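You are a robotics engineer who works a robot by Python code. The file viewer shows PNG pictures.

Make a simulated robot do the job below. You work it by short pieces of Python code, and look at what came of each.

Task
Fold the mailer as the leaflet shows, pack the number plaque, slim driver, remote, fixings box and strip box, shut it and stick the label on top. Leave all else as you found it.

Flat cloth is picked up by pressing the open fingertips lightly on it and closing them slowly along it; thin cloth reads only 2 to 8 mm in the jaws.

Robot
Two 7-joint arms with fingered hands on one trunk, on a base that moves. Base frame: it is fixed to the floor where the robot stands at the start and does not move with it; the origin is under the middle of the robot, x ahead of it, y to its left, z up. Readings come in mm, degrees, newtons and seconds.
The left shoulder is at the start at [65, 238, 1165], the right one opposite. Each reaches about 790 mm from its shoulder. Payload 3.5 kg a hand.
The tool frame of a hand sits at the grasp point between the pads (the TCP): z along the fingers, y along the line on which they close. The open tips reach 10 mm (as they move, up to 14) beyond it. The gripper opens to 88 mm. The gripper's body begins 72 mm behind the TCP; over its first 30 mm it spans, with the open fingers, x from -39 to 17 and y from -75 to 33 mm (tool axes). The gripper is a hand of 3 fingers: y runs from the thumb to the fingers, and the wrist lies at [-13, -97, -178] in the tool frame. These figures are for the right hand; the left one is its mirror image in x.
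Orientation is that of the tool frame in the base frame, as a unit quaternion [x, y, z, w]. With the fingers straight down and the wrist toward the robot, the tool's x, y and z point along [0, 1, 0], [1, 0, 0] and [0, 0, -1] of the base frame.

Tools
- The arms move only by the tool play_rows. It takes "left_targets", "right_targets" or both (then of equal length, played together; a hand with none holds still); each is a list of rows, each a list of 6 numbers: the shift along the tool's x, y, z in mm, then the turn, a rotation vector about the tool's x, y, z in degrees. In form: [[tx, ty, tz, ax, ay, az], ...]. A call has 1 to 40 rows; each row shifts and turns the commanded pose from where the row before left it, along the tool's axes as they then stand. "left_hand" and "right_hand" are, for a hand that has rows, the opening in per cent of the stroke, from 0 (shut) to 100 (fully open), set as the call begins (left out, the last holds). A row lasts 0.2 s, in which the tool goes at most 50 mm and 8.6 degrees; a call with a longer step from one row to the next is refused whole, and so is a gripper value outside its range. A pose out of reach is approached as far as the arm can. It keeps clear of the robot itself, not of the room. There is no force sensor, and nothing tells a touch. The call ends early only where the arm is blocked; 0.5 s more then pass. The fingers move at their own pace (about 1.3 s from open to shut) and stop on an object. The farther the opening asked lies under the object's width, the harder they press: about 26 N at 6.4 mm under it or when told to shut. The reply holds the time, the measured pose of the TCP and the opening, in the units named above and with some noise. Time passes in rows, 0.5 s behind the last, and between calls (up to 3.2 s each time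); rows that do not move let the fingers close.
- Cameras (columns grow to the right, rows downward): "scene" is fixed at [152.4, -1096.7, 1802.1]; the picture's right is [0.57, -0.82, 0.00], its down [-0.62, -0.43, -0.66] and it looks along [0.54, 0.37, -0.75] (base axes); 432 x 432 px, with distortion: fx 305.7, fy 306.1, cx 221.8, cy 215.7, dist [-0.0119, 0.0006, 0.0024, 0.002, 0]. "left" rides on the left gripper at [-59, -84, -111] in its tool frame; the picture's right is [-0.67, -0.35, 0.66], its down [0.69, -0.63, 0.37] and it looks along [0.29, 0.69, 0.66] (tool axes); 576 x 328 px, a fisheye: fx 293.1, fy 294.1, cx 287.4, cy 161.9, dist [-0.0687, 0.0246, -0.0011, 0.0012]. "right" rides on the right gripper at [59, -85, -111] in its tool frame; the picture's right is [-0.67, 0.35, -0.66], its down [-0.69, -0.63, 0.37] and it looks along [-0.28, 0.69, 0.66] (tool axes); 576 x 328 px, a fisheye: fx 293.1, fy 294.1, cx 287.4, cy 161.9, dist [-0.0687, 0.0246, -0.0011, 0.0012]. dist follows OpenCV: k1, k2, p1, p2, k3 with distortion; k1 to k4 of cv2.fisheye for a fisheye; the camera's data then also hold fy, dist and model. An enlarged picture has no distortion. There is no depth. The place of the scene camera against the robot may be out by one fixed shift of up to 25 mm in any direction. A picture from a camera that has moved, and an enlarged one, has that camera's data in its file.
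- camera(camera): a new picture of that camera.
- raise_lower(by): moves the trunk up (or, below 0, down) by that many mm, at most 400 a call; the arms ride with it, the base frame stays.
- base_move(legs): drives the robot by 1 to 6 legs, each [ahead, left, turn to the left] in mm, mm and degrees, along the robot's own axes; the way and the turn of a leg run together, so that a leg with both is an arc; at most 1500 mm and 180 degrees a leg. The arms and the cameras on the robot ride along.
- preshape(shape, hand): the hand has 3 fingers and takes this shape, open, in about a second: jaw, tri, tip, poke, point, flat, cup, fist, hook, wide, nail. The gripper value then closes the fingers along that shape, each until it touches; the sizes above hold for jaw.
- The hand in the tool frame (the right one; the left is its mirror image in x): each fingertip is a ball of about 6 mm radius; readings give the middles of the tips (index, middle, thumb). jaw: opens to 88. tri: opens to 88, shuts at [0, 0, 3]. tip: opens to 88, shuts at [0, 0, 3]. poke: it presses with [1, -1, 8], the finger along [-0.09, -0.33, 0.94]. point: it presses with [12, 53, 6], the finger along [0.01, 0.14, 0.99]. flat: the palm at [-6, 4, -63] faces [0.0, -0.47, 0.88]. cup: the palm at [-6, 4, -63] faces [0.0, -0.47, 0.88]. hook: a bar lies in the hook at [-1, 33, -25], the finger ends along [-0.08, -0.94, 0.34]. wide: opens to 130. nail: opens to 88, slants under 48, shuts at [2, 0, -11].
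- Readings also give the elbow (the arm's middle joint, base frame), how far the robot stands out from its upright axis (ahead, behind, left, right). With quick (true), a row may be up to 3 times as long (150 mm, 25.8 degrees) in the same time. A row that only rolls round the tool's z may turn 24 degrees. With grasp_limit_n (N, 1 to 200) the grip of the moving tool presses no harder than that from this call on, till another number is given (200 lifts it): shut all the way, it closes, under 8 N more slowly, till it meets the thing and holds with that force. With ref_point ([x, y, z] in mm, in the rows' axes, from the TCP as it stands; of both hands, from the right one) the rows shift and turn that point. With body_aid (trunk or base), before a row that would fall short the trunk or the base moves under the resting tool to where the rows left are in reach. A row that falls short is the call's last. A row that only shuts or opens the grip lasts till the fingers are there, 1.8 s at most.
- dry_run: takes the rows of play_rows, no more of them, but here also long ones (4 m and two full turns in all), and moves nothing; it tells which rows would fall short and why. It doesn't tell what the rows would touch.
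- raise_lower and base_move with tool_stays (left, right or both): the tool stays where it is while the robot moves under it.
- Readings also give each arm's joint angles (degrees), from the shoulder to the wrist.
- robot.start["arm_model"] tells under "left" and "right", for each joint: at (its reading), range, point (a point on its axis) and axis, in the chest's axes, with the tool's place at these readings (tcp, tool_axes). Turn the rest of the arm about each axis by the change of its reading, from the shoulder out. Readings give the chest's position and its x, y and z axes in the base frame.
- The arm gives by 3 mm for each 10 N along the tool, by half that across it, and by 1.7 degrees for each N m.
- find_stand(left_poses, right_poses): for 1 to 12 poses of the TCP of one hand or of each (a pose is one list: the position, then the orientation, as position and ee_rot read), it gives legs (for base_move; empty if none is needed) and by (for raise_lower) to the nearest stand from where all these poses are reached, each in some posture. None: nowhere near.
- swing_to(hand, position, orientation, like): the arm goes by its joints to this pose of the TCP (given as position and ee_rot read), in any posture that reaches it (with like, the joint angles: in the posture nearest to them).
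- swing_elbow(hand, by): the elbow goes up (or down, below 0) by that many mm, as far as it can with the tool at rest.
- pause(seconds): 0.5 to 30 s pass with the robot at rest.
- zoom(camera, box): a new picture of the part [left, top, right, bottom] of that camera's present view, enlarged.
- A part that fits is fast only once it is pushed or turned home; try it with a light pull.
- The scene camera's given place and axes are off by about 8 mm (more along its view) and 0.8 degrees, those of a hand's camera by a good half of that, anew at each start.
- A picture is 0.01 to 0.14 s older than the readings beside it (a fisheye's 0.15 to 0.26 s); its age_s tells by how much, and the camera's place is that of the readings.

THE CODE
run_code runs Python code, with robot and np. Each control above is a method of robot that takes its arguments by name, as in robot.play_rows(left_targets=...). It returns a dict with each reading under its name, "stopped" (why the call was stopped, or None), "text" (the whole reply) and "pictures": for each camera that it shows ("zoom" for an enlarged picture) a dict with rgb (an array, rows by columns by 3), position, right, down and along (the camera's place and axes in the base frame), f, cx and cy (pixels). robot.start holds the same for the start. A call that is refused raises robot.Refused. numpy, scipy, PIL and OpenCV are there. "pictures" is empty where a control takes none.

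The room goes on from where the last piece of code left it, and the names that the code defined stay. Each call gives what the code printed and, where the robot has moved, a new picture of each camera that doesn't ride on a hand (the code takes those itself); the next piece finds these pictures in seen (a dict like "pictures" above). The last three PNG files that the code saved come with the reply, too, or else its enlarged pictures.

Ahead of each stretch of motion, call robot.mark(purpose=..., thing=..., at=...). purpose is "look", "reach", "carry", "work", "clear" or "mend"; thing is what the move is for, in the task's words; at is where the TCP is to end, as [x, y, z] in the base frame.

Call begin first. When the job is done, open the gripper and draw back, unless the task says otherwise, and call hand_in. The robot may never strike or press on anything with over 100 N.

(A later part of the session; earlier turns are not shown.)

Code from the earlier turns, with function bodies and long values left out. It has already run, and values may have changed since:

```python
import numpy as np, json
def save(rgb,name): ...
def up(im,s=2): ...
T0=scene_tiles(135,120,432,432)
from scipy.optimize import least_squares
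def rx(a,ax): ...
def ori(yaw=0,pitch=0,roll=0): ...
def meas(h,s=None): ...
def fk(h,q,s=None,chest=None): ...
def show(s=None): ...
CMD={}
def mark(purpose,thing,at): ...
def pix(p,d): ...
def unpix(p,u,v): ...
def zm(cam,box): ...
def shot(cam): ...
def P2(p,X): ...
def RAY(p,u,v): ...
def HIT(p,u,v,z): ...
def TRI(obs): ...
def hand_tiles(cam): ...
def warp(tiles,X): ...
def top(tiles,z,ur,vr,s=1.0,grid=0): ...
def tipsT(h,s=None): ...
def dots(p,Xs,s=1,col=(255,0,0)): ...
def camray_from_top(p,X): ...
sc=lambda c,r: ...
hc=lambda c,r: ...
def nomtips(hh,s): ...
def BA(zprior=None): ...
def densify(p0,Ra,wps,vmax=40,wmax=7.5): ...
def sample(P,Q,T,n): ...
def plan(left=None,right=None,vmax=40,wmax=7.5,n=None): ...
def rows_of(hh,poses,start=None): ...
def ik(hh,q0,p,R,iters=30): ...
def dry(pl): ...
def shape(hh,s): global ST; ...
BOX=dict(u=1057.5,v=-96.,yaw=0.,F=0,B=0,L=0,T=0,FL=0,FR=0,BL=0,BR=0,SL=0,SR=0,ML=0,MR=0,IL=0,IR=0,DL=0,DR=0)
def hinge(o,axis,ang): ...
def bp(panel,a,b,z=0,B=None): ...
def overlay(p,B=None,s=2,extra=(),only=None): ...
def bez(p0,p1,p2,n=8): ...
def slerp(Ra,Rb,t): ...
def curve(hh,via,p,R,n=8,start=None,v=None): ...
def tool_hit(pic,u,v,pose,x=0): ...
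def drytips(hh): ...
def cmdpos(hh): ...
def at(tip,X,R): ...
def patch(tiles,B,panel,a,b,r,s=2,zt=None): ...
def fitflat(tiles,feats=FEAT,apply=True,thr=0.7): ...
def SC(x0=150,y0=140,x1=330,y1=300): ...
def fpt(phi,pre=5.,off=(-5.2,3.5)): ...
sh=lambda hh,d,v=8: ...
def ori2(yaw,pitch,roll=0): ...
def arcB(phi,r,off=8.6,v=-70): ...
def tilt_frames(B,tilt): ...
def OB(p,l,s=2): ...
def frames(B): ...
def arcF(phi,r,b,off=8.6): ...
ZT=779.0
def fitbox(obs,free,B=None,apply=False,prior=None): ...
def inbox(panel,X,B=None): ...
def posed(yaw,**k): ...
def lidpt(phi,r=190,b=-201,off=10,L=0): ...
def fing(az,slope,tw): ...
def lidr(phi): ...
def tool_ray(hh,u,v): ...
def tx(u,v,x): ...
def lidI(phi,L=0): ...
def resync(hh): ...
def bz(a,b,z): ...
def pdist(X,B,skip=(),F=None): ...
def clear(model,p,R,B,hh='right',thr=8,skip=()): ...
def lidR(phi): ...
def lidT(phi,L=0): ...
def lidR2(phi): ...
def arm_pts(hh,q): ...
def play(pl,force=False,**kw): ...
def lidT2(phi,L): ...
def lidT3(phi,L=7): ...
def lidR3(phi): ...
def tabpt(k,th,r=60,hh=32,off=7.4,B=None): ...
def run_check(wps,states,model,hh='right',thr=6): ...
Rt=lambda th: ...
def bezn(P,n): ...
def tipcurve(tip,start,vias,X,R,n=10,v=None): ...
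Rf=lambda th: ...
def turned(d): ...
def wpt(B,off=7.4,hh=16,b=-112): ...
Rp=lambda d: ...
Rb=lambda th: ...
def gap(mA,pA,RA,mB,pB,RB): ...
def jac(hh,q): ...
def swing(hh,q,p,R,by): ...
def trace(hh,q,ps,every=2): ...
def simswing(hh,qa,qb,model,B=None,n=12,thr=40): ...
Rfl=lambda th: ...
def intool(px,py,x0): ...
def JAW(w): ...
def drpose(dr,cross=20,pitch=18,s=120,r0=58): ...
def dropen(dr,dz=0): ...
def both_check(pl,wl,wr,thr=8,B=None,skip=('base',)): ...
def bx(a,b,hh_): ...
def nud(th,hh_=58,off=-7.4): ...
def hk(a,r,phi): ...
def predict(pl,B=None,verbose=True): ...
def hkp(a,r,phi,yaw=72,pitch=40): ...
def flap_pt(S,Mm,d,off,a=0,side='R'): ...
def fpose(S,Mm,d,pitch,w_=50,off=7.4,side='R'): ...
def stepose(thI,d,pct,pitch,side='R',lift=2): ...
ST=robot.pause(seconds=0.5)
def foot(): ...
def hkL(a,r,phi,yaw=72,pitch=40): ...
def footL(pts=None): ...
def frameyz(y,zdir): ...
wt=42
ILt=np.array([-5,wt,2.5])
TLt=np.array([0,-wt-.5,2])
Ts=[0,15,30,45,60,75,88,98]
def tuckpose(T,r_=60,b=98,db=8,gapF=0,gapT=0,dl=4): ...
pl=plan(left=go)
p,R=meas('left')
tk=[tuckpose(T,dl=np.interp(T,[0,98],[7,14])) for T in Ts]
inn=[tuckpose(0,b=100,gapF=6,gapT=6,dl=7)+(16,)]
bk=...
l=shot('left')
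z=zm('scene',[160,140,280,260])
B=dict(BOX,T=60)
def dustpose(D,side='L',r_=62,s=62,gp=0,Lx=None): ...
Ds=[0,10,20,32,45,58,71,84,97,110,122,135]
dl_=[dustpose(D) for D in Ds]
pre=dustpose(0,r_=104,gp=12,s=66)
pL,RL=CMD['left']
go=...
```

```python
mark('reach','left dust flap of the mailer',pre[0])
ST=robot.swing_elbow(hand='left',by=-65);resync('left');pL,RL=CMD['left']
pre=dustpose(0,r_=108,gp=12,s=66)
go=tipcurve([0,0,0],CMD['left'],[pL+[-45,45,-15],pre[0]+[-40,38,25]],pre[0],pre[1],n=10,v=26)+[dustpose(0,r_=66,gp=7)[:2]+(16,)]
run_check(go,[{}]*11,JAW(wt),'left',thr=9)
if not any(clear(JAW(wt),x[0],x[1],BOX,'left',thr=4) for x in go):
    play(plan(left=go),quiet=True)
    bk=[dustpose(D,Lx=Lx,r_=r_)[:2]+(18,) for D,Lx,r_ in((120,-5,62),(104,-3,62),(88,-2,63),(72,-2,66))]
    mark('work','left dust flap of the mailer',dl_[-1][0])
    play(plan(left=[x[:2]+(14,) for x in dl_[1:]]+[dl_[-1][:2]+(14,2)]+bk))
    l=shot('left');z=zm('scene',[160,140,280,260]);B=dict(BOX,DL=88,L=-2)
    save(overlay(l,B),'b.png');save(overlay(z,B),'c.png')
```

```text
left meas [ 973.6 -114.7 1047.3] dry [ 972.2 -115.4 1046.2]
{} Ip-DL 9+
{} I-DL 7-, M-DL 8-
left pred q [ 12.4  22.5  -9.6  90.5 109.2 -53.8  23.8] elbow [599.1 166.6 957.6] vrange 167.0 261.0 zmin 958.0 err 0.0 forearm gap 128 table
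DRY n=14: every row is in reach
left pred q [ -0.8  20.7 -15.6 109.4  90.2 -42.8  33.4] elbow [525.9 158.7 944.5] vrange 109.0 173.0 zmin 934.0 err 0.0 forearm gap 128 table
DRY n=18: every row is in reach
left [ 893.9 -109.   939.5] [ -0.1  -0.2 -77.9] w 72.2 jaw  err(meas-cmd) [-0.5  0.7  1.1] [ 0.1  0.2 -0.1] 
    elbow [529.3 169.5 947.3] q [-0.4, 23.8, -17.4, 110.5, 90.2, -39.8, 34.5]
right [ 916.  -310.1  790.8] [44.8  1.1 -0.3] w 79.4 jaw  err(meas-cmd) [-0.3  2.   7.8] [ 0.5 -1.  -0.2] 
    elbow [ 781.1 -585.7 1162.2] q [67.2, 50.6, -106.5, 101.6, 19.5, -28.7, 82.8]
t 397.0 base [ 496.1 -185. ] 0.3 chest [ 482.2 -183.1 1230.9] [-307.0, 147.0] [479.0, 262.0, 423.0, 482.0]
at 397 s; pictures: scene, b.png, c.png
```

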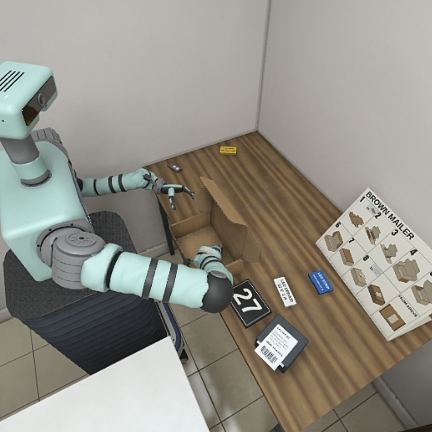

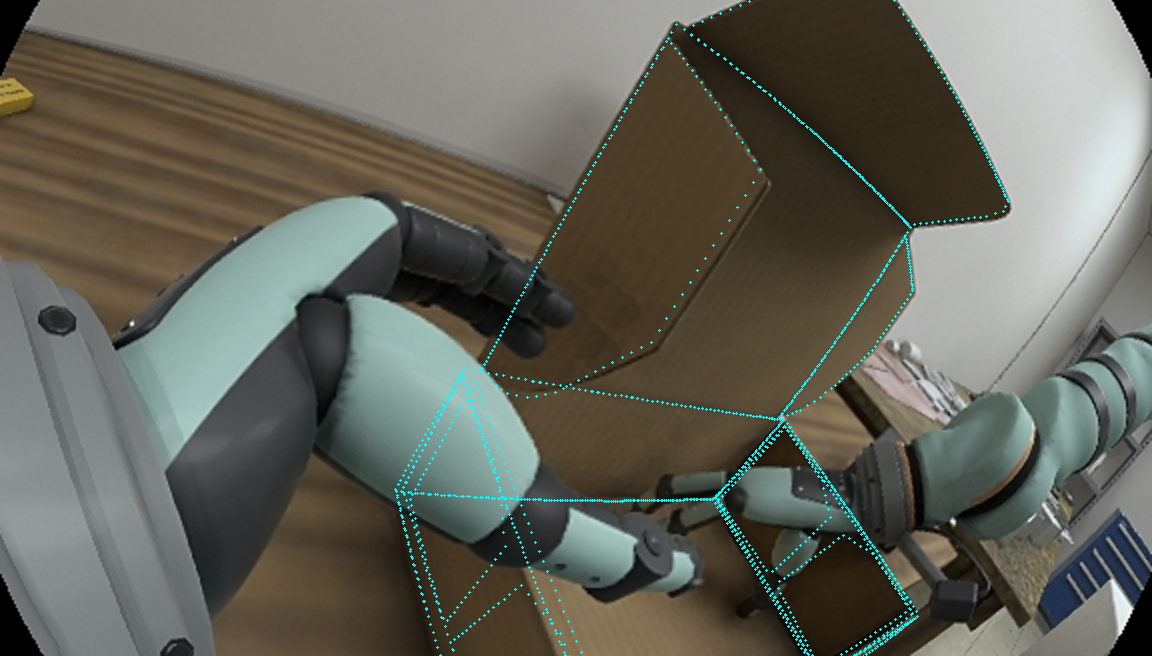

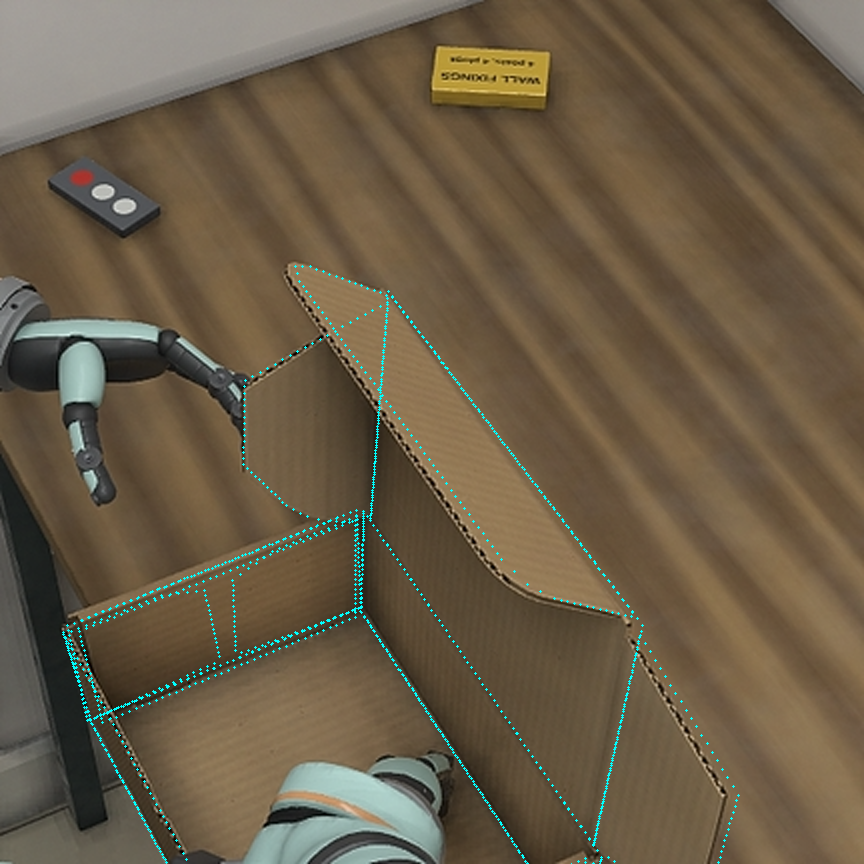

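```python
fitbox(OB(l,[(768,184,'DL',310.5,201),(657,350,'DL',250,201),(677,23,'L',345,122.5)])+OB(z,[(245,384,'DL',310.5,201),(726,796,'DR',310.5,-201)]),['DL','L'],dict(BOX,DL=88),apply=True)
Rl=ori(-35,0);Hl=bp('base',8,42,0);Hl[2]=783
pL,RL=CMD['left'];pR,RR=CMD['right']
lw=[(pL+[-22,0,0],RL,16)]+tipcurve([0,0,0],(pL+[-22,0,0],RL),[[850,-150,945],Hl+[-20,5,150]],Hl+[0,0,25],Rl,n=12,v=28)+[(Hl+[0,0,12],Rl,13),(Hl,Rl,6)]
pre=dustpose(-5,'R',r_=108,gp=12,s=66,Lx=0)
rw=[(pR+[0,0,20],RR,14),(pR+[-8,0,105],RR,36)]+tipcurve([0,0,0],(pR+[-8,0,105],RR),[[890,-350,950],pre[0]+[-70,-45,5]],pre[0],pre[1],n=12,v=32)
pl=plan(left=lw,right=rw);both_check(pl,50,46,thr=10);predict(pl);dry(pl)
DsR=[-5,8,20,32,45,58,71,84,97,110,122,133]
dr_=[dustpose(D,'R') for D in DsR]
for D,x in list(zip(DsR,dr_))[::3]+[(133,dr_[-1])]: print(D,x[0].round(),clear(JAW(wt),x[0],x[1],x[2],'right',thr=8),'gap %.0f'%gap(JAW(50),Hl+[0,0,8],Rl,JAW(wt),x[0],x[1])[0])
trace('right',ST['right_joint angles'],rw+dr_,3);
```

```text
{'DL': 90.4, 'L': -1.0} res [1.3 0.5 2.2 2.6 2.5]
2 [ 867. -128.  940.] [ 911. -312.  855.] gap 135 M Ip I-DL -2-, M-DL 5-, Id-DL 8- | 
3 [ 866. -140.  939.] [ 908. -313.  889.] gap 111 I Ip I-DL 5+, M-DL 3+, Id-DL -8-, Md-DL 0-, Ip-DL 6- | 
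4 [ 867. -153.  936.] [ 905. -325.  902.] gap 110 I Ip Id-DL 8+, Md-DL -1+, Ip-DL -6+, Mp-DL -1- | 
5 [ 870. -165.  931.] [ 903. -343.  914.] gap 116 I Id Mp-DL -0+, Im-DL 8- | 
6 [ 874. -177.  923.] [ 903. -364.  923.] gap 125 I I Im-DL 7+, Mm-DL -4- | 
7 [ 880. -188.  913.] [ 905. -387.  929.] gap 137 I I palm2-DL 4+, Mm-DL 4+ | 
14 [ 909. -220.  789.] [ 969. -501.  937.] gap 256 Im T I-table 1, M-table 1, T-table 1 | 
15 [ 909. -220.  783.] [ 986. -494.  936.] gap 250 Im T cam2-F 9-, I-table -4, M-table -5, T-table -5 | 
left pred q [ 28.9  11.1 -51.1  88.   30.7 -70.8  45.7] elbow [672.2  81.1 966.2] vrange 81.0 177.0 zmin 948.0 err 0.0 forearm gap 48 SL
right pred q [  64.5   65.3 -118.3   64.9   31.7   76.2   93.2] elbow [ 729.4 -646.9 1188.5] vrange -674.0 -583.0 zmin 1174.0 err 0.0 forearm gap 78 T
DRY n=16: every row is in reach
-5 [ 970. -450.  932.] I-DR -0-, M-DR 1-, Id-DR 5-, Md-DR 8- gap 204
32 [ 922. -444.  931.] I-DR -0-, M-DR 0- gap 196
71 [ 894. -414.  931.] I-DR -1-, M-DR 1- gap 166
110 [ 896. -372.  938.] I-DR -1-, M-DR 1-, Id-DR 8- gap 132
133 [ 914. -350.  942.] I-DR 0-, M-DR 0-, Id-DR 4-, Md-DR 5- gap 117
r 0 [ 916. -312.  803.] el [ 784. -584. 1179.] wr [ 857. -390.  981.] [  71.   51. -109.  103.   23.  -28.   82.] 0.0
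r 3 [ 903. -342.  913.] el [ 743. -640. 1264.] wr [ 850. -450. 1077.] [  82.   70. -112.  117.   32.  -15.   80.] 0.0
r 6 [ 908. -410.  934.] el [ 702. -670. 1278.] wr [ 858. -558. 1064.] [  82.   80. -119.  108.   29.   19.   78.] 0.0
r 9 [ 930. -476.  939.] el [ 700. -673. 1256.] wr [ 872. -649. 1026.] [  76.   78. -122.   89.   25.   51.   82.] 0.0
r 12 [ 969. -501.  937.] el [ 721. -657. 1206.] wr [ 892. -685.  977.] [  67.   69. -120.   69.   29.   73.   90.] 0.0
r 15 [ 953. -451.  933.] el [ 716. -660. 1201.] wr [ 867. -633.  958.] [  65.   70. -117.   81.   39.   66.   85.] 0.0
r 18 [ 910. -436.  931.] el [ 692. -677. 1207.] wr [ 816. -614.  955.] [  61.   75. -115.   94.   45.   61.   75.] 0.0
r 21 [ 891. -400.  933.] el [ 687. -679. 1204.] wr [ 794. -577.  957.] [  59.   75. -113.  103.   54.   56.   67.] 0.0
r 24 [ 904. -360.  940.] el [ 703. -669. 1198.] wr [ 807. -536.  965.] [  61.   72. -110.  105.   62.   50.   62.] 0.0
r 25 [ 914. -350.  942.] el [ 710. -663. 1195.] wr [ 817. -526.  966.] [  61.   70. -109.  105.   64.   48.   62.] 0.0
at 399 s; pictures: scene
```

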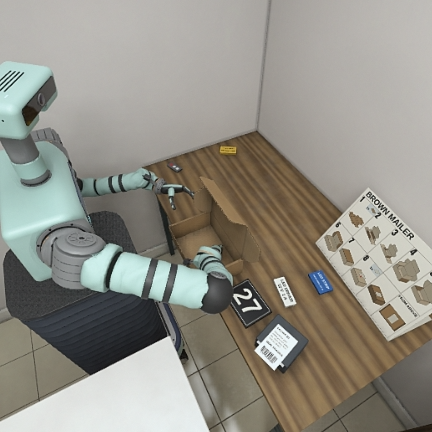

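```python
Hl=bp('base',12,42,0);Hl[2]=783
lw=[(pL+[-48,0,2],RL,24)]+tipcurve([0,0,0],(pL+[-48,0,2],RL),[[825,-175,950],Hl+[-25,0,160]],Hl+[0,0,25],Rl,n=12,v=28)+[(Hl+[0,0,12],Rl,13),(Hl,Rl,6)]
pl=plan(left=lw,right=rw);both_check(pl,50,46,thr=10)
ok=not any(clear(JAW(50),a,A,BOX,'left',6,skip=('base',)) for a,A in pl['left'][:-3])
if ok:
    mark('reach','right dust flap of the mailer',pre[0])
    play(pl,left_hand=100,right_hand=82)
    r=shot('right');z=zm('scene',[160,170,300,310])
    save(overlay(r),'b.png');save(overlay(z),'c.png')
```

```text
4 [ 844. -155.  943.] [ 906. -321.  898.] gap 112 I Ip Mp-DL 10- | 
5 [ 849. -168.  940.] [ 903. -336.  910.] gap 113 I Ip Mp-DL 6+ | 
15 [ 913. -220.  789.] [ 970. -501.  937.] gap 255 Ip M I-table 1, M-table 1, T-table 1 | 
16 [ 913. -220.  783.] [ 986. -494.  936.] gap 250 Im T cam2-F 8+, I-table -4, M-table -5, T-table -5 |
at 399 s; pictures: none, as the robot has not moved
```

```python
lw=[(pL+[-52,0,2],RL,24)]+tipcurve([0,0,0],(pL+[-52,0,2],RL),[[805,-175,955],Hl+[-30,0,165]],Hl+[0,0,25],Rl,n=12,v=28)+[(Hl+[0,0,12],Rl,13),(Hl,Rl,6)]
pl=plan(left=lw,right=rw);both_check(pl,50,46,thr=10)
ok=not any(clear(JAW(50),a,A,BOX,'left',6,skip=('base',)) for a,A in pl['left'][:-3])
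if ok:
    mark('reach','right dust flap of the mailer',pre[0])
    play(pl,left_hand=100,right_hand=82)
    r=shot('right');z=zm('scene',[160,170,300,310])
    save(overlay(r),'b.png');save(overlay(z),'c.png')
```

```text
15 [ 913. -220.  789.] [ 970. -501.  937.] gap 255 Ip M I-table 1, M-table 1, T-table 1 | 
16 [ 913. -220.  783.] [ 986. -494.  936.] gap 250 Im T cam2-F 8+, I-table -4, M-table -5, T-table -5 | 
left pred q [ 29.   10.6 -50.2  87.1  30.8 -70.5  44.6] elbow [672.7  78.6 966.2] vrange 79.0 176.0 zmin 943.0 err 0.0 forearm gap 48 SL
right pred q [  64.5   65.3 -118.2   64.9   31.7   76.2   93.2] elbow [ 729.2 -647.  1188.4] vrange -674.0 -583.0 zmin 1173.0 err 0.0 forearm gap 79 T
DRY n=17: every row is in reach
left [ 914.1 -222.5  790.3] [-35.    1.6   0.3] w 82.9 jaw  err(meas-cmd) [ 0.9 -2.4  7.3] [-0.7 -1.5 -0. ] 
    elbow [677.5  85.1 970.5] q [29.3, 12.3, -52.0, 90.0, 29.8, -70.3, 47.3]
right [ 984.4 -493.6  937. ] [ 3.9 -0.  78.2] w 74.2 jaw  err(meas-cmd) [-1.3  0.8  1.2] [ 0.2  0.  -0.1] 
    elbow [ 731.1 -654.1 1191.9] q [64.9, 66.4, -118.1, 67.2, 32.2, 75.0, 92.8]
t 404.5 base [ 496.1 -184.9] 0.3 chest [ 481.8 -183.7 1232.2] [-307.0, 147.0] [553.0, 262.0, 336.0, 556.0]
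at 404 s; pictures: scene, b.png, c.png
```

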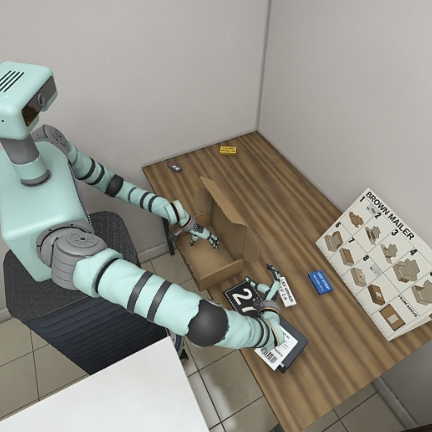

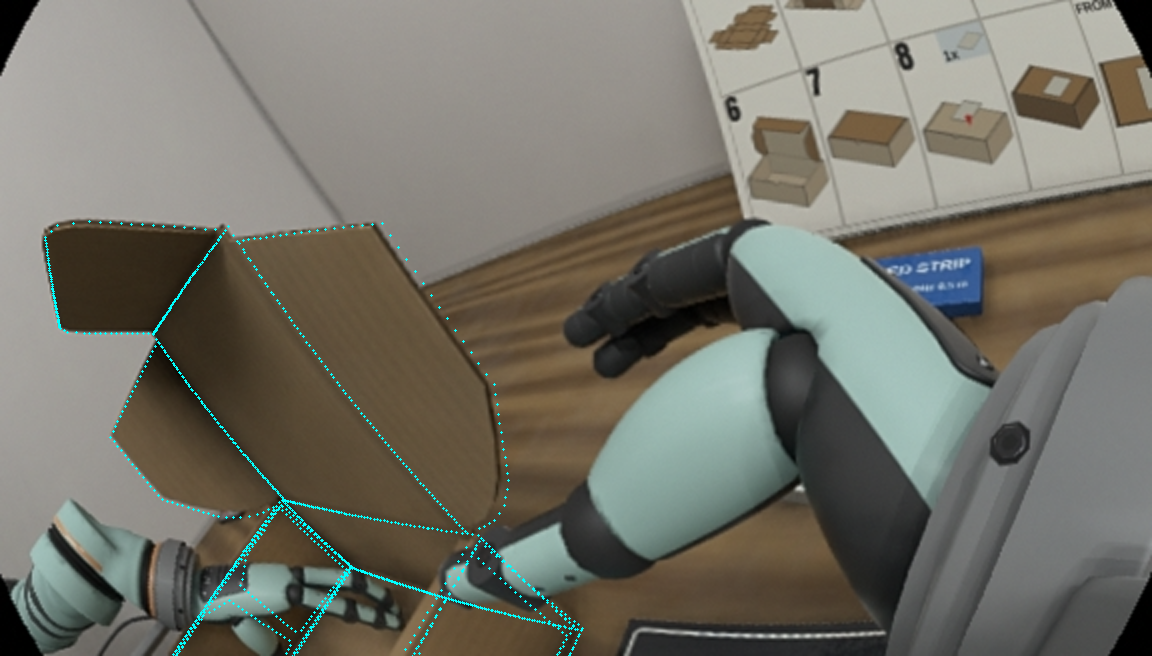

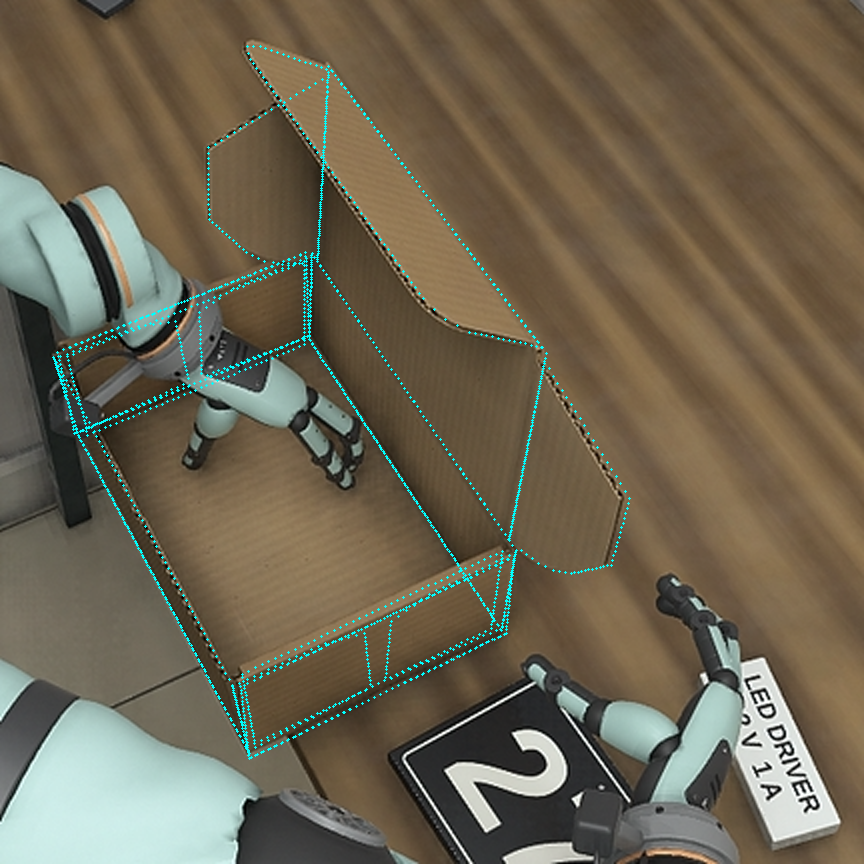

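```python
zA=zm('right',[360,30,460,115]);zB=zm('right',[455,5,576,95]);save(up(zA['rgb']),'a.png');save(up(zB['rgb']),'b.png')
DsR[-1]=134;dr_=[dustpose(D,'R') for D in DsR]
bk=[dustpose(D,'R',Lx=Lx,r_=r_)[:2]+(18,) for D,Lx,r_ in((120,-5,62),(104,-3,62),(88,-2,63),(72,-2,66))]
mark('work','right dust flap of the mailer',dr_[-1][0])
play(plan(right=[dustpose(-5,'R',r_=66,gp=7,Lx=0)[:2]+(16,)]+[x[:2]+(14,) for x in dr_[1:]]+[dr_[-1][:2]+(14,2)]+bk))
r=shot('right');save(overlay(r,dict(BOX,DR=90)),'c.png')
```

```text
right pred q [  60.2   76.2 -112.9  100.8   50.9   56.5   70.2] elbow [ 685.5 -680.9 1210.1] vrange -681.0 -648.0 zmin 1191.0 err 0.001 forearm gap 165 SR
DRY n=21: every row is in reach
left [ 914.  -222.1  790.3] [-34.8   1.    0.2] w 77.7 jaw  err(meas-cmd) [ 0.7 -2.   7.3] [-0.4 -1.   0.2] 
    elbow [679.3  82.6 968.3] q [29.5, 12.2, -51.9, 89.6, 30.2, -70.8, 47.4]
right [ 895.2 -414.2  938.9] [-0.3  0.1 78. ] w 75.2 jaw  err(meas-cmd) [-2.5 -0.3  0.5] [ 0.  -0.1 -0.3] 
    elbow [ 688.2 -683.7 1211.6] q [60.0, 76.8, -112.8, 102.2, 51.7, 55.8, 69.0]
t 409.0 base [ 496.1 -184.9] 0.3 chest [ 481.8 -183.2 1232.9] [-307.0, 147.0] [480.0, 262.0, 335.0, 576.0]
at 409 s; pictures: scene, a.png, b.png, c.png
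```

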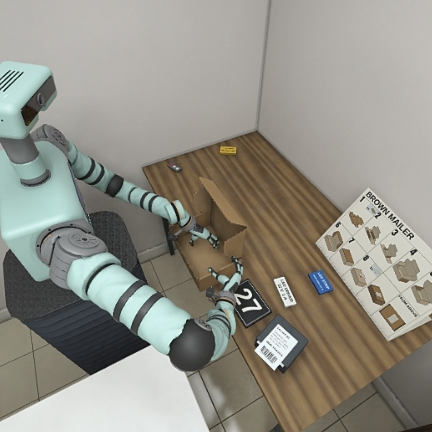

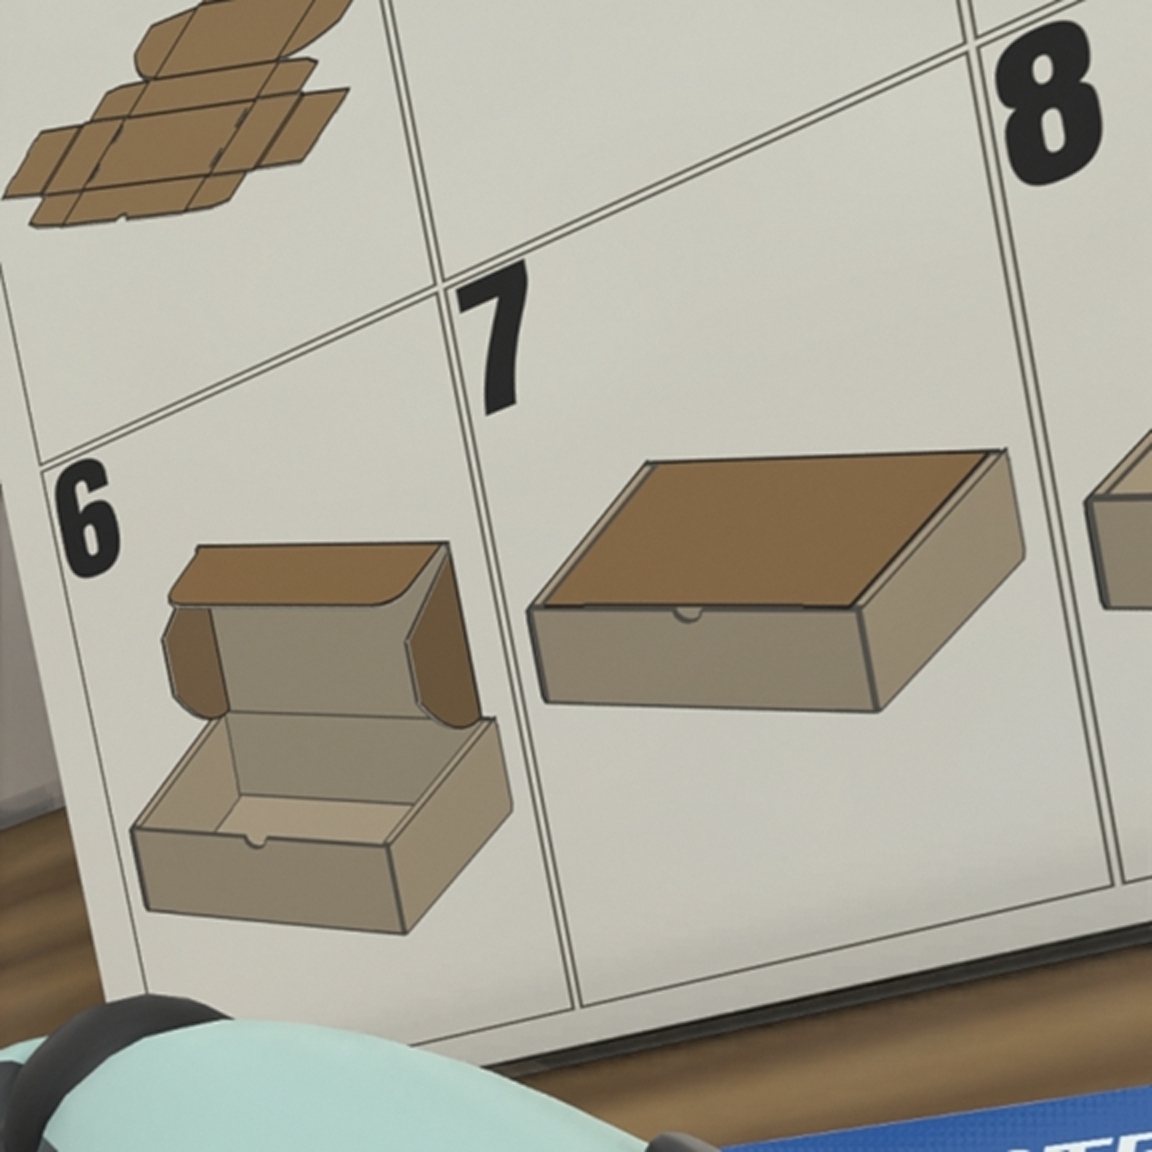

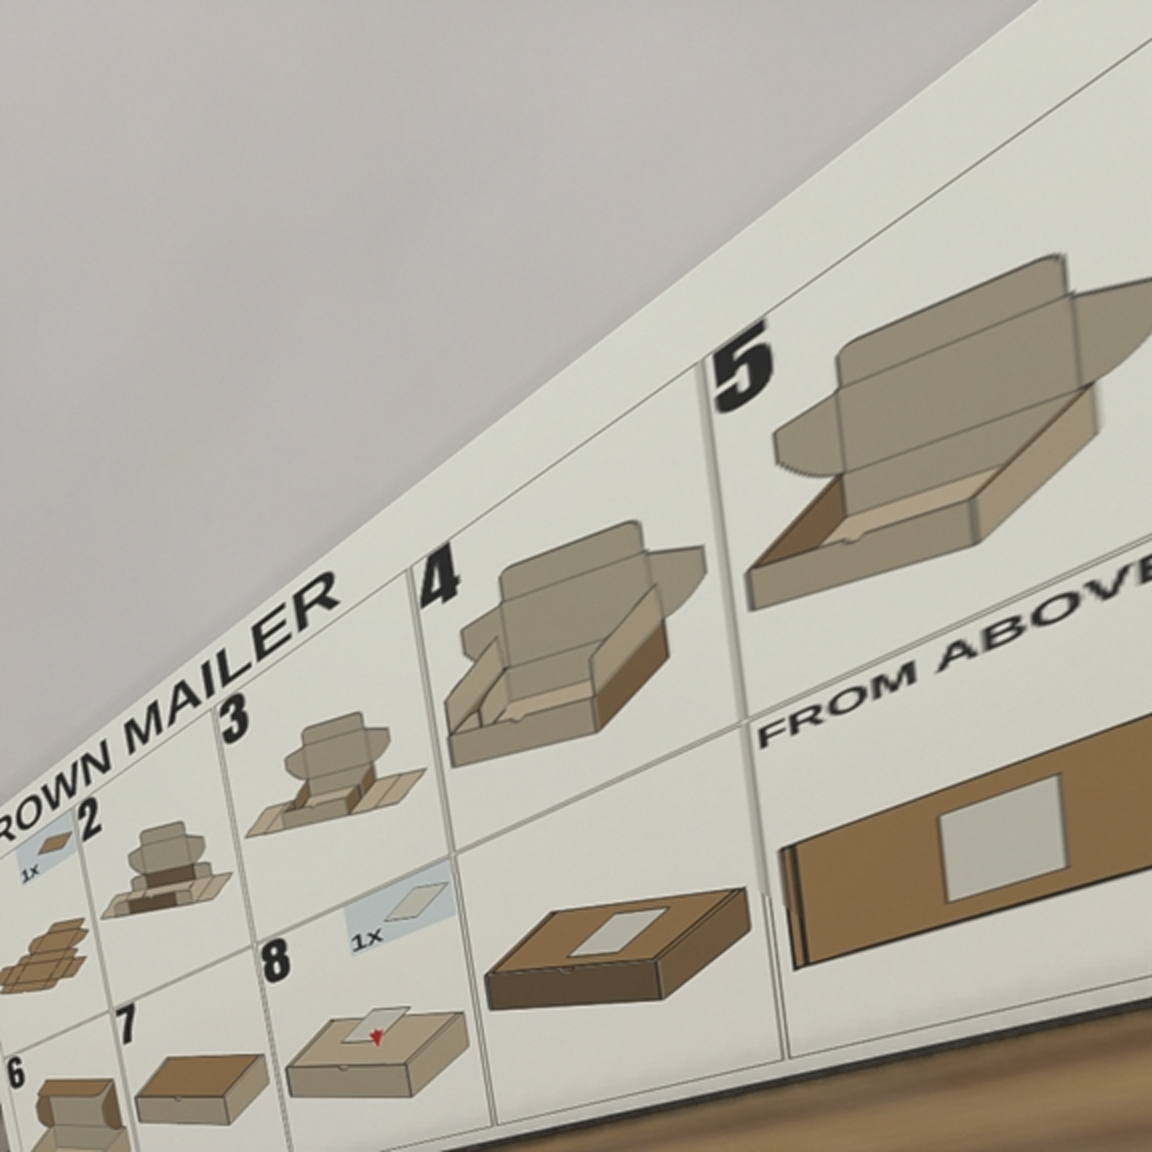

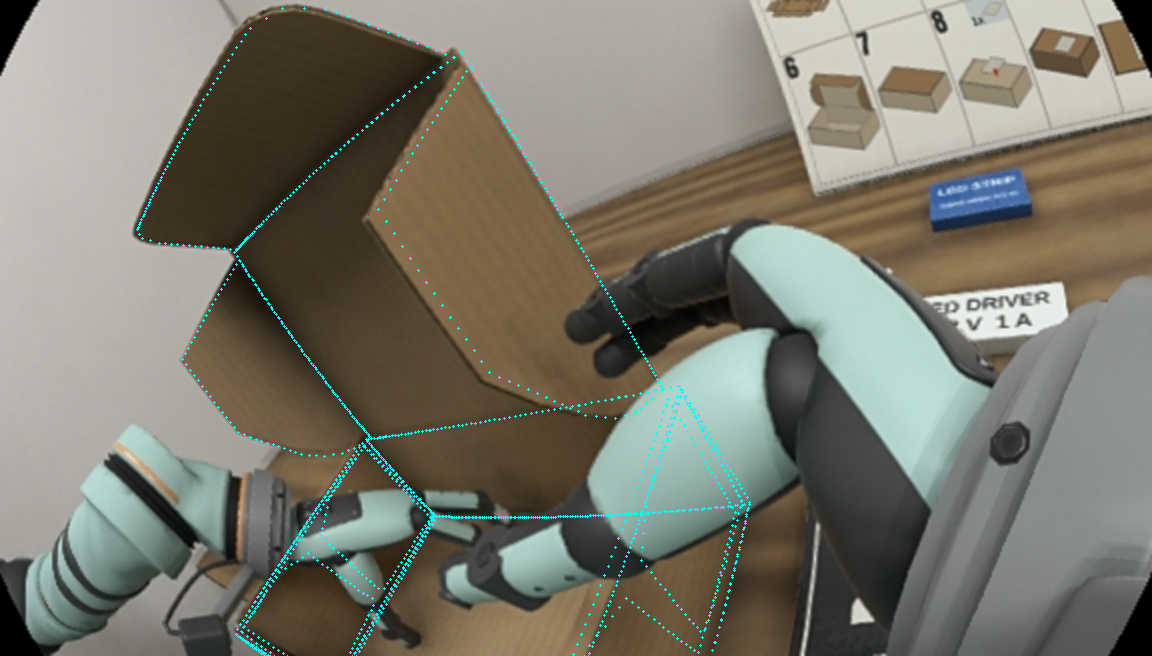

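```python
fitbox(OB(r,[(366,217,'DR',310.5,-201),(484,381,'DR',250,-201),(455,50,'L',345,-122.5),(237,250,'L',345,122.5)]),['DR','L'],dict(BOX,DR=90),apply=True)
zr=zm('right',[455,70,545,190]);save(up(zr['rgb']),'a.png')
zs=zm('scene',[265,260,345,320]);save(up(zs['rgb']),'b.png')
zl=zm('scene',[160,135,245,180]);save(up(zl['rgb']),'c.png')
```

```text
{'DR': 94.1, 'L': -0.8} res [1.1 2.2 1.8 4.3]
at 412 s; pictures: a.png, b.png, c.png
```

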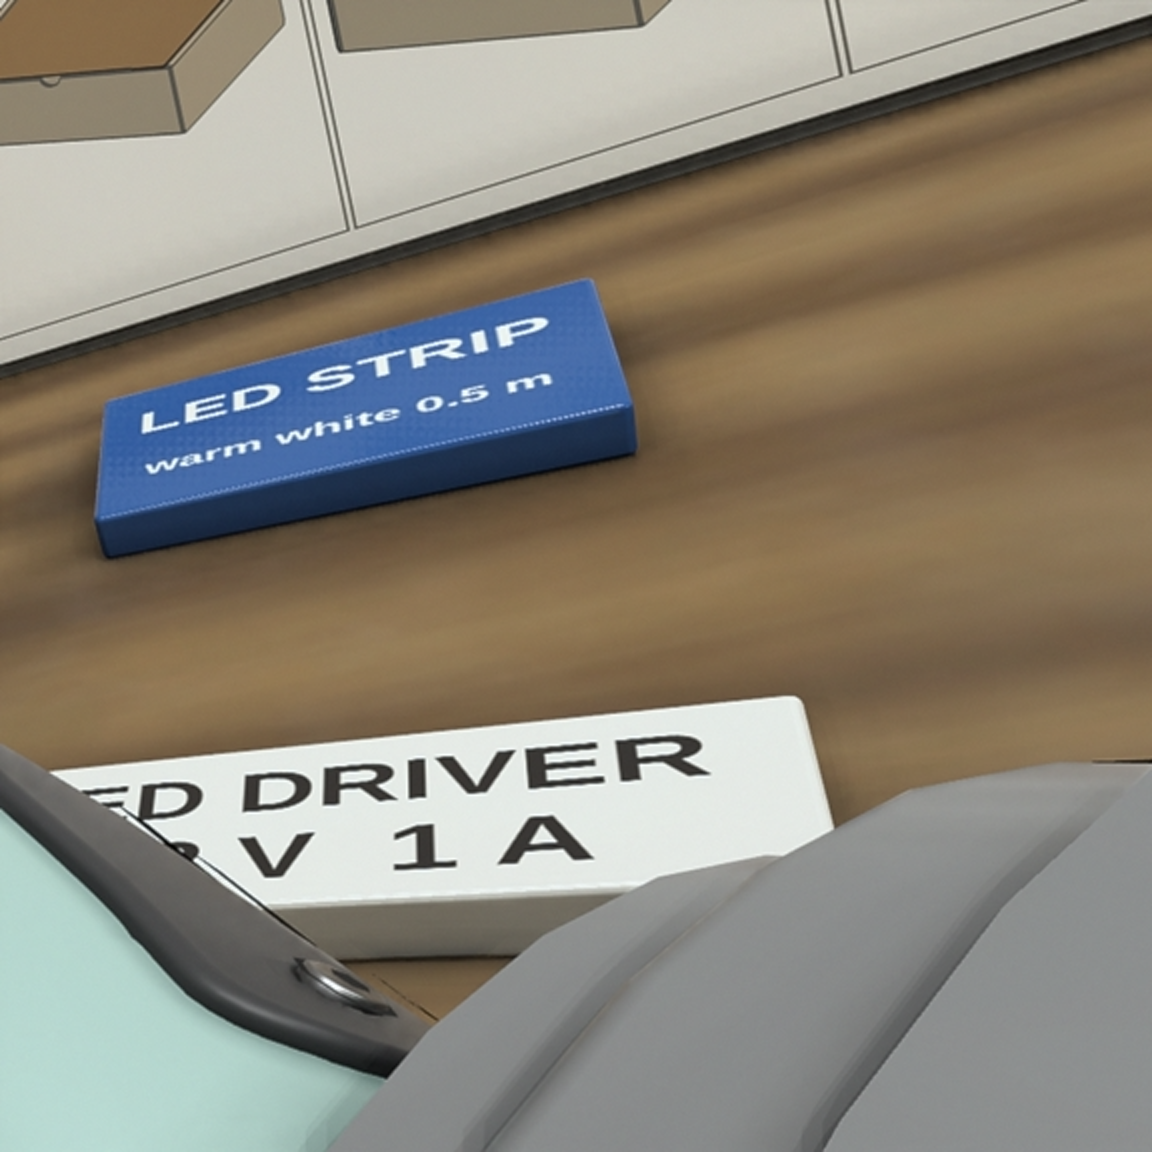

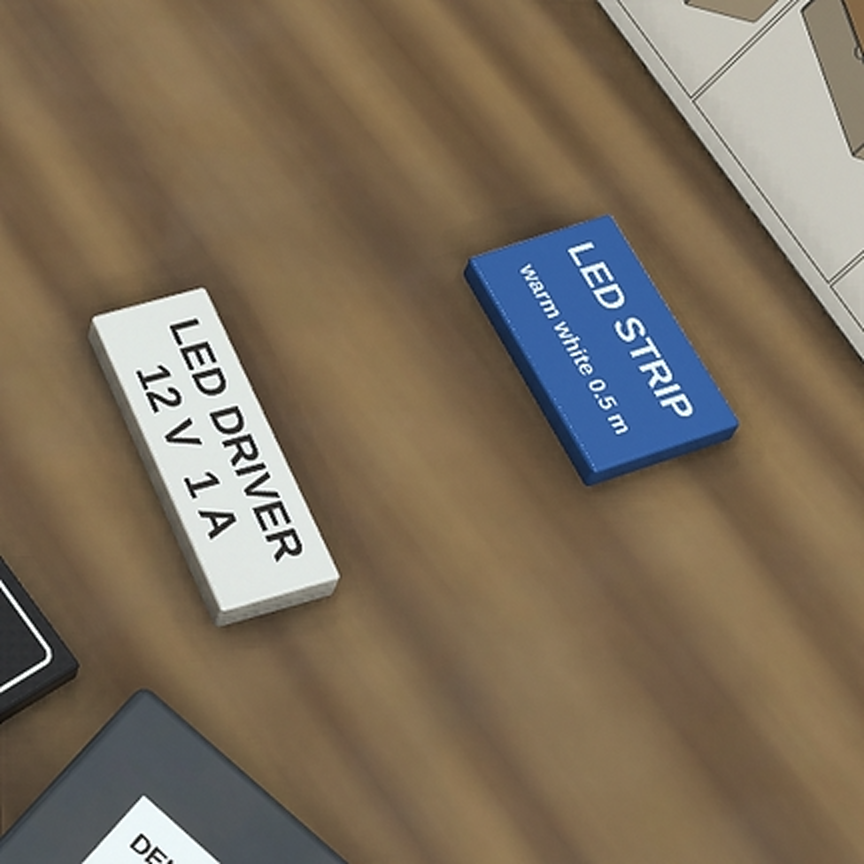

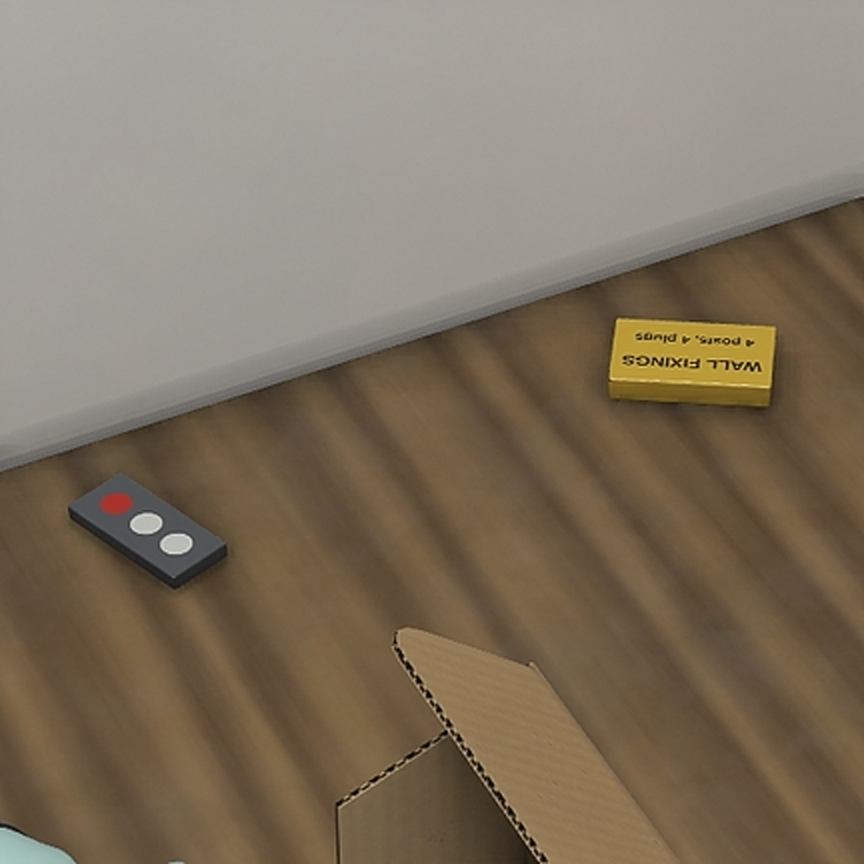

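```python
ITEM={}
def corner(x,sa,sb,top):  # x=[u,v,yaw,W(along yaw),Ln(across),H]
    return np.r_[x[:2],ZT]+rx(x[2],'z')@[sa*x[3]/2,sb*x[4]/2,x[5]*top]
def fititem(name,x0,obs,free=range(6)):
    x=np.array(x0,float);free=list(free)
    def f(y):
        x[free]=y;o=[]
        for p,px,py,sa,sb,tp in obs:
            c,d=RAY(p,(px+.5)/2-.5,(py+.5)/2-.5);o+=list(np.cross(corner(x,sa,sb,tp)-c,d))
        return np.array(o)
    s_=least_squares(f,x[free]);f(s_.x);ITEM[name]=x.copy();print(name,x.round(1),'res',np.linalg.norm(s_.fun.reshape(-1,3),axis=1).round(1))
fititem('driver',[1087,-535,-11,42,112,18],[(zs,92,317,-1,1,1),(zs,205,287,1,1,1),(zs,340,577,1,-1,1),(zs,221,614,-1,-1,1),(zs,217,627,-1,-1,0),(zs,333,593,1,-1,0),(zs,88,337,-1,1,0),(zr,802,695,1,-1,1)])
fititem('strip',[1228,-566,-9,60,88,15],[(zs,468,258,-1,1,1),(zs,611,214,1,1,1),(zs,739,426,1,-1,1),(zs,594,474,-1,-1,1),(zs,588,487,-1,-1,0),(zs,731,439,1,-1,0),(zr,94,519,-1,1,1),(zr,105,400,1,1,1),(zr,593,278,1,-1,1),(zr,633,404,-1,-1,1),(zr,636,453,-1,-1,0),(zr,105,558,-1,1,0)])
fititem('remote',[992,287,20,37,85,11],[(zl,68,507,-1,1,1),(zl,121,473,1,1,1),(zl,228,546,1,-1,1),(zl,175,579,-1,-1,1),(zl,176,589,-1,-1,0),(zl,228,556,1,-1,0),(zl,69,517,-1,1,0)])
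fititem('fix',[1298,280,58,62,85,22],[(zl,609,379,-1,1,1),(zl,616,318,1,1,1),(zl,777,326,1,-1,1),(zl,772,388,-1,-1,1),(zl,770,407,-1,-1,0),(zl,609,398,-1,1,0)])
zp=[t for t in T0]
a=top(T0,789,(860,1030),(-610,-400),4,50);save(a,'a.png')
```

```text
driver [1085.  -537.5  -11.8   41.8  109.7   14.9] res [0.3 0.2 0.6 1.2 1.1 1.1 0.4 1.6]
strip [1226.3 -567.8   -9.5   54.4   84.5   13.8] res [2.1 0.4 1.2 1.8 1.  1.3 0.4 1.2 0.8 0.7 2.8 2.9]
remote [992.4 286.6  19.2  34.9  80.4   6.6] res [0.2 0.4 0.5 0.4 0.4 0.4 0.4]
fix [1297.4  275.4   57.6   52.1   85.2   12.4] res [0.2 0.4 0.2 0.2 0.4 0.2]
at 412 s; pictures: a.png
```

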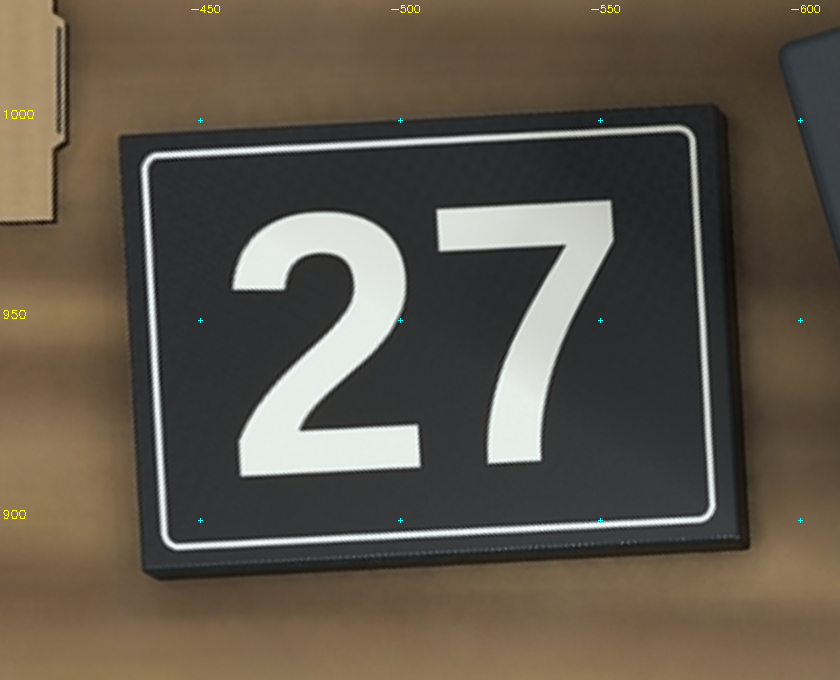

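```python
ITEM['plaque']=np.array([946,-507,3,108.3,149,9.])
mark('reach','number plaque',[946,-507,795])
shape('right','wide');print(robot.dry_run(right_targets=[[0]*6])['text'])
p,R=CMD['right'];print(((drytips('right')-p)@R).round(1))
r=shot('right');save(up(r['rgb']),'a.png')
```

```text
right wide [[5.0, 70.2, -11.7], [-8.6, 70.4, -10.5], [-1.0, -69.9, -11.7]] 129.1
every row is in reach
right fingertips at the last pose, as now bent (base frame): [[654.0, -829.0, 946.0], [654.0, -832.0, 932.0], [530.0, -764.0, 941.0]]
[[  5.1  69.  -12.3]
 [ -9.1  70.4 -12. ]
 [ -0.  -71.9 -12.5]]
at 414 s; pictures: scene, a.png
```

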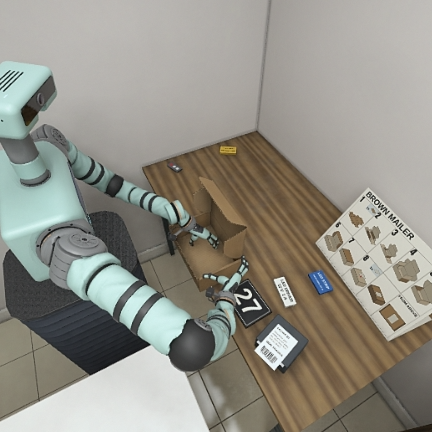

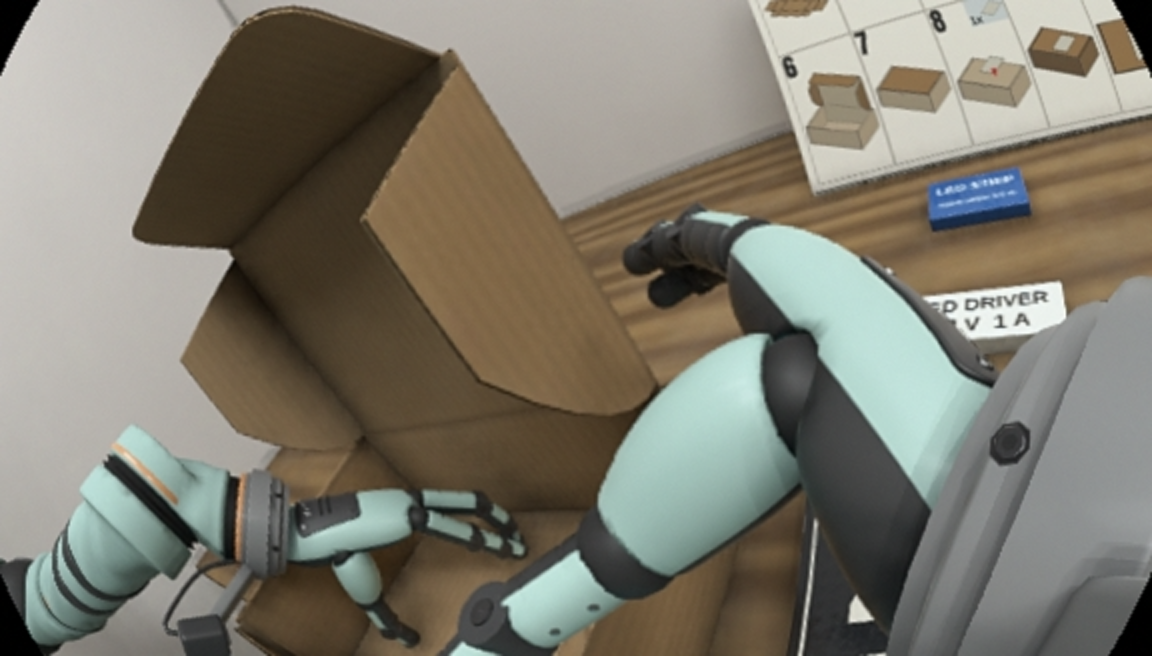

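```python
pR,RR=CMD['right'];pL,RL=CMD['left']
Rpq=ori(3,0);Ppq=np.array([946,-507,781.5])
rw=tipcurve([0,0,0],CMD['right'],[[915,-480,930],Ppq+[0,0,110]],Ppq+[0,0,40],Rpq,n=12,v=30)
trace('right',ST['right_joint angles'],rw+[(Ppq,Rpq)],2)
Rl2=ori(-30,0)
for aa in(25,30,35):
    print(aa,clear(JAW(50),bp('base',aa,24,19),Rl2,BOX,'left',thr=8))
```

```text
r 0 [ 902. -430.  936.] el [ 681. -684. 1226.] wr [ 806. -603.  980.] [  63.   79. -115.  101.   51.   51.   71.] 0.0
r 2 [ 913. -456.  926.] el [ 676. -687. 1248.] wr [ 817. -616. 1008.] [  68.   82. -117.  102.   52.   38.   72.] 0.0
r 4 [ 923. -477.  912.] el [ 675. -687. 1259.] wr [ 828. -615. 1027.] [  71.   83. -117.  103.   57.   24.   68.] 0.0
r 6 [ 933. -492.  893.] el [ 665. -693. 1245.] wr [ 838. -601. 1035.] [  63.   84. -103.  104.   74.    5.   52.] 0.0
r 8 [ 941. -502.  868.] el [ 640. -699. 1189.] wr [ 846. -577. 1031.] [ 38.  80. -68. 104.  55. -21.  67.] 0.0
r 10 [ 945. -506.  838.] el [ 648. -689. 1157.] wr [ 850. -544. 1013.] [ 35.  73. -64. 104.  43. -38.  76.] 0.0
r 12 [ 946. -507.  782.] el [ 655. -668. 1114.] wr [ 850. -525.  959.] [ 32.  64. -65.  96.  33. -43.  78.] 0.0
25 M-B 7+, Md-B 3+, Mp-B 3+
30 M-B 2+, Id-B 6+, Md-B -2+, Ip-B 7+, Mp-B -2+
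35 I-B 5+, M-B -3+, Id-B 1+, Md-B -7+, Ip-B 2+, Mp-B -7+
at 414 s; pictures: none, as the robot has not moved
```

```python
lw=[(pL+[0,0,17],RL,12),(bp('base',22,25,19),Rl2,12),(bp('base',80,25,19),Rl2,14),(bp('base',55,28,30),Rl2,16)]
Bn=dict(BOX,u=BOX['u']+52)
lw2=tipcurve([0,0,0],lw[-1][:2],[[905,-235,900],[865,-215,935]],[880,-40,925],ori(0,0),n=10,v=34)
for x in lw2: 
    t=clear(JAW(50),x[0],x[1],Bn,'left',thr=10,skip=('base',))
    if t: print(x[0].round(),t)
pl=plan(left=lw+lw2,right=rw);predict(pl,Bn)
print(min(gap(JAW(50),a,A,JAW(60),b,Bq)[0] for (a,A),(b,Bq) in zip(pl['left'],pl['right'])))
```

```text
[ 914. -225.  877.] T-F 0+
left pred q [  11.5   13.1  -23.5  129.2   39.5 -121.7   70.8] elbow [590.6 112.7 941.9] vrange 44.0 113.0 zmin 941.0 err 0.001 forearm gap 63 DL
right pred q [ 31.   68.1 -58.8 103.   40.5 -48.3  74.6] elbow [ 645.2 -679.5 1128.6] vrange -703.0 -680.0 zmin 1129.0 err 0.0 forearm gap 183 SR
177.67483121114768
at 414 s; pictures: none, as the robot has not moved
```

```python
lw2=tipcurve([0,0,0],lw[-1][:2],[[950,-235,925],[865,-215,945]],[880,-40,925],ori(0,0),n=10,v=34)
bad=[(x[0].round(),clear(JAW(50),x[0],x[1],Bn,'left',thr=9,skip=('base',))) for x in lw2];bad=[b for b in bad if b[1]];print(bad)
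if not bad:
    mark('reach','number plaque',Ppq)
    play(plan(left=lw+lw2,right=rw),right_hand=92);BOX.update(Bn);print(ST['right_fingertips'],ST['right_gripper_width'])
    r=shot('right');l=shot('left');z=zm('scene',[170,160,310,300])
    cs=lambda n:[corner(ITEM[n],a,b,1) for a in(-1,1) for b in(-1,1)]
    save(overlay(r,extra=cs('plaque')+cs('driver')),'a.png');save(overlay(l,extra=cs('remote')+cs('fix')),'b.png');save(overlay(z),'c.png')
```

```text
[]
left pred q [  11.9   14.2  -24.1  129.2   40.2 -121.8   72.2] elbow [593.2 118.  943.6] vrange 41.0 118.0 zmin 943.0 err 0.001 forearm gap 10 DL
right pred q [ 31.   68.1 -58.8 103.   40.5 -48.3  74.6] elbow [ 645.2 -679.5 1128.6] vrange -703.0 -680.0 zmin 1129.0 err 0.0 forearm gap 164 DR
DRY n=18: every row is in reach
left [878.7 -40.8 925. ] [-0.2 -0.5  0. ] w 87.7 jaw  err(meas-cmd) [-1.3 -0.8  0. ] [ 0.   0.5 -0.2] 
    elbow [627.7 176.3 970.9] q [17.9, 27.2, -32.1, 130.9, 48.9, -122.1, 87.3]
right [ 946.2 -507.5  821.5] [ 2.8 -0.1 -0.1] w 119.9 wide  err(meas-cmd) [ 0.2 -0.5  0. ] [-0.1  0.1 -0.2] 
    elbow [ 654.1 -684.  1141.4] q [34.5, 70.3, -64.3, 105.0, 38.1, -47.8, 80.2]
t 418.9 base [ 496.1 -184.9] 0.3 chest [ 484.9 -183.7 1233.2] [-307.0, 147.0] [529.0, 262.0, 429.0, 568.0]
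[[5.7, 64.1, -8.2], [-8.6, 65.4, -7.2], [0.5, -65.2, -7.4]] 119.9
at 419 s; pictures: scene, a.png, b.png, c.png
```

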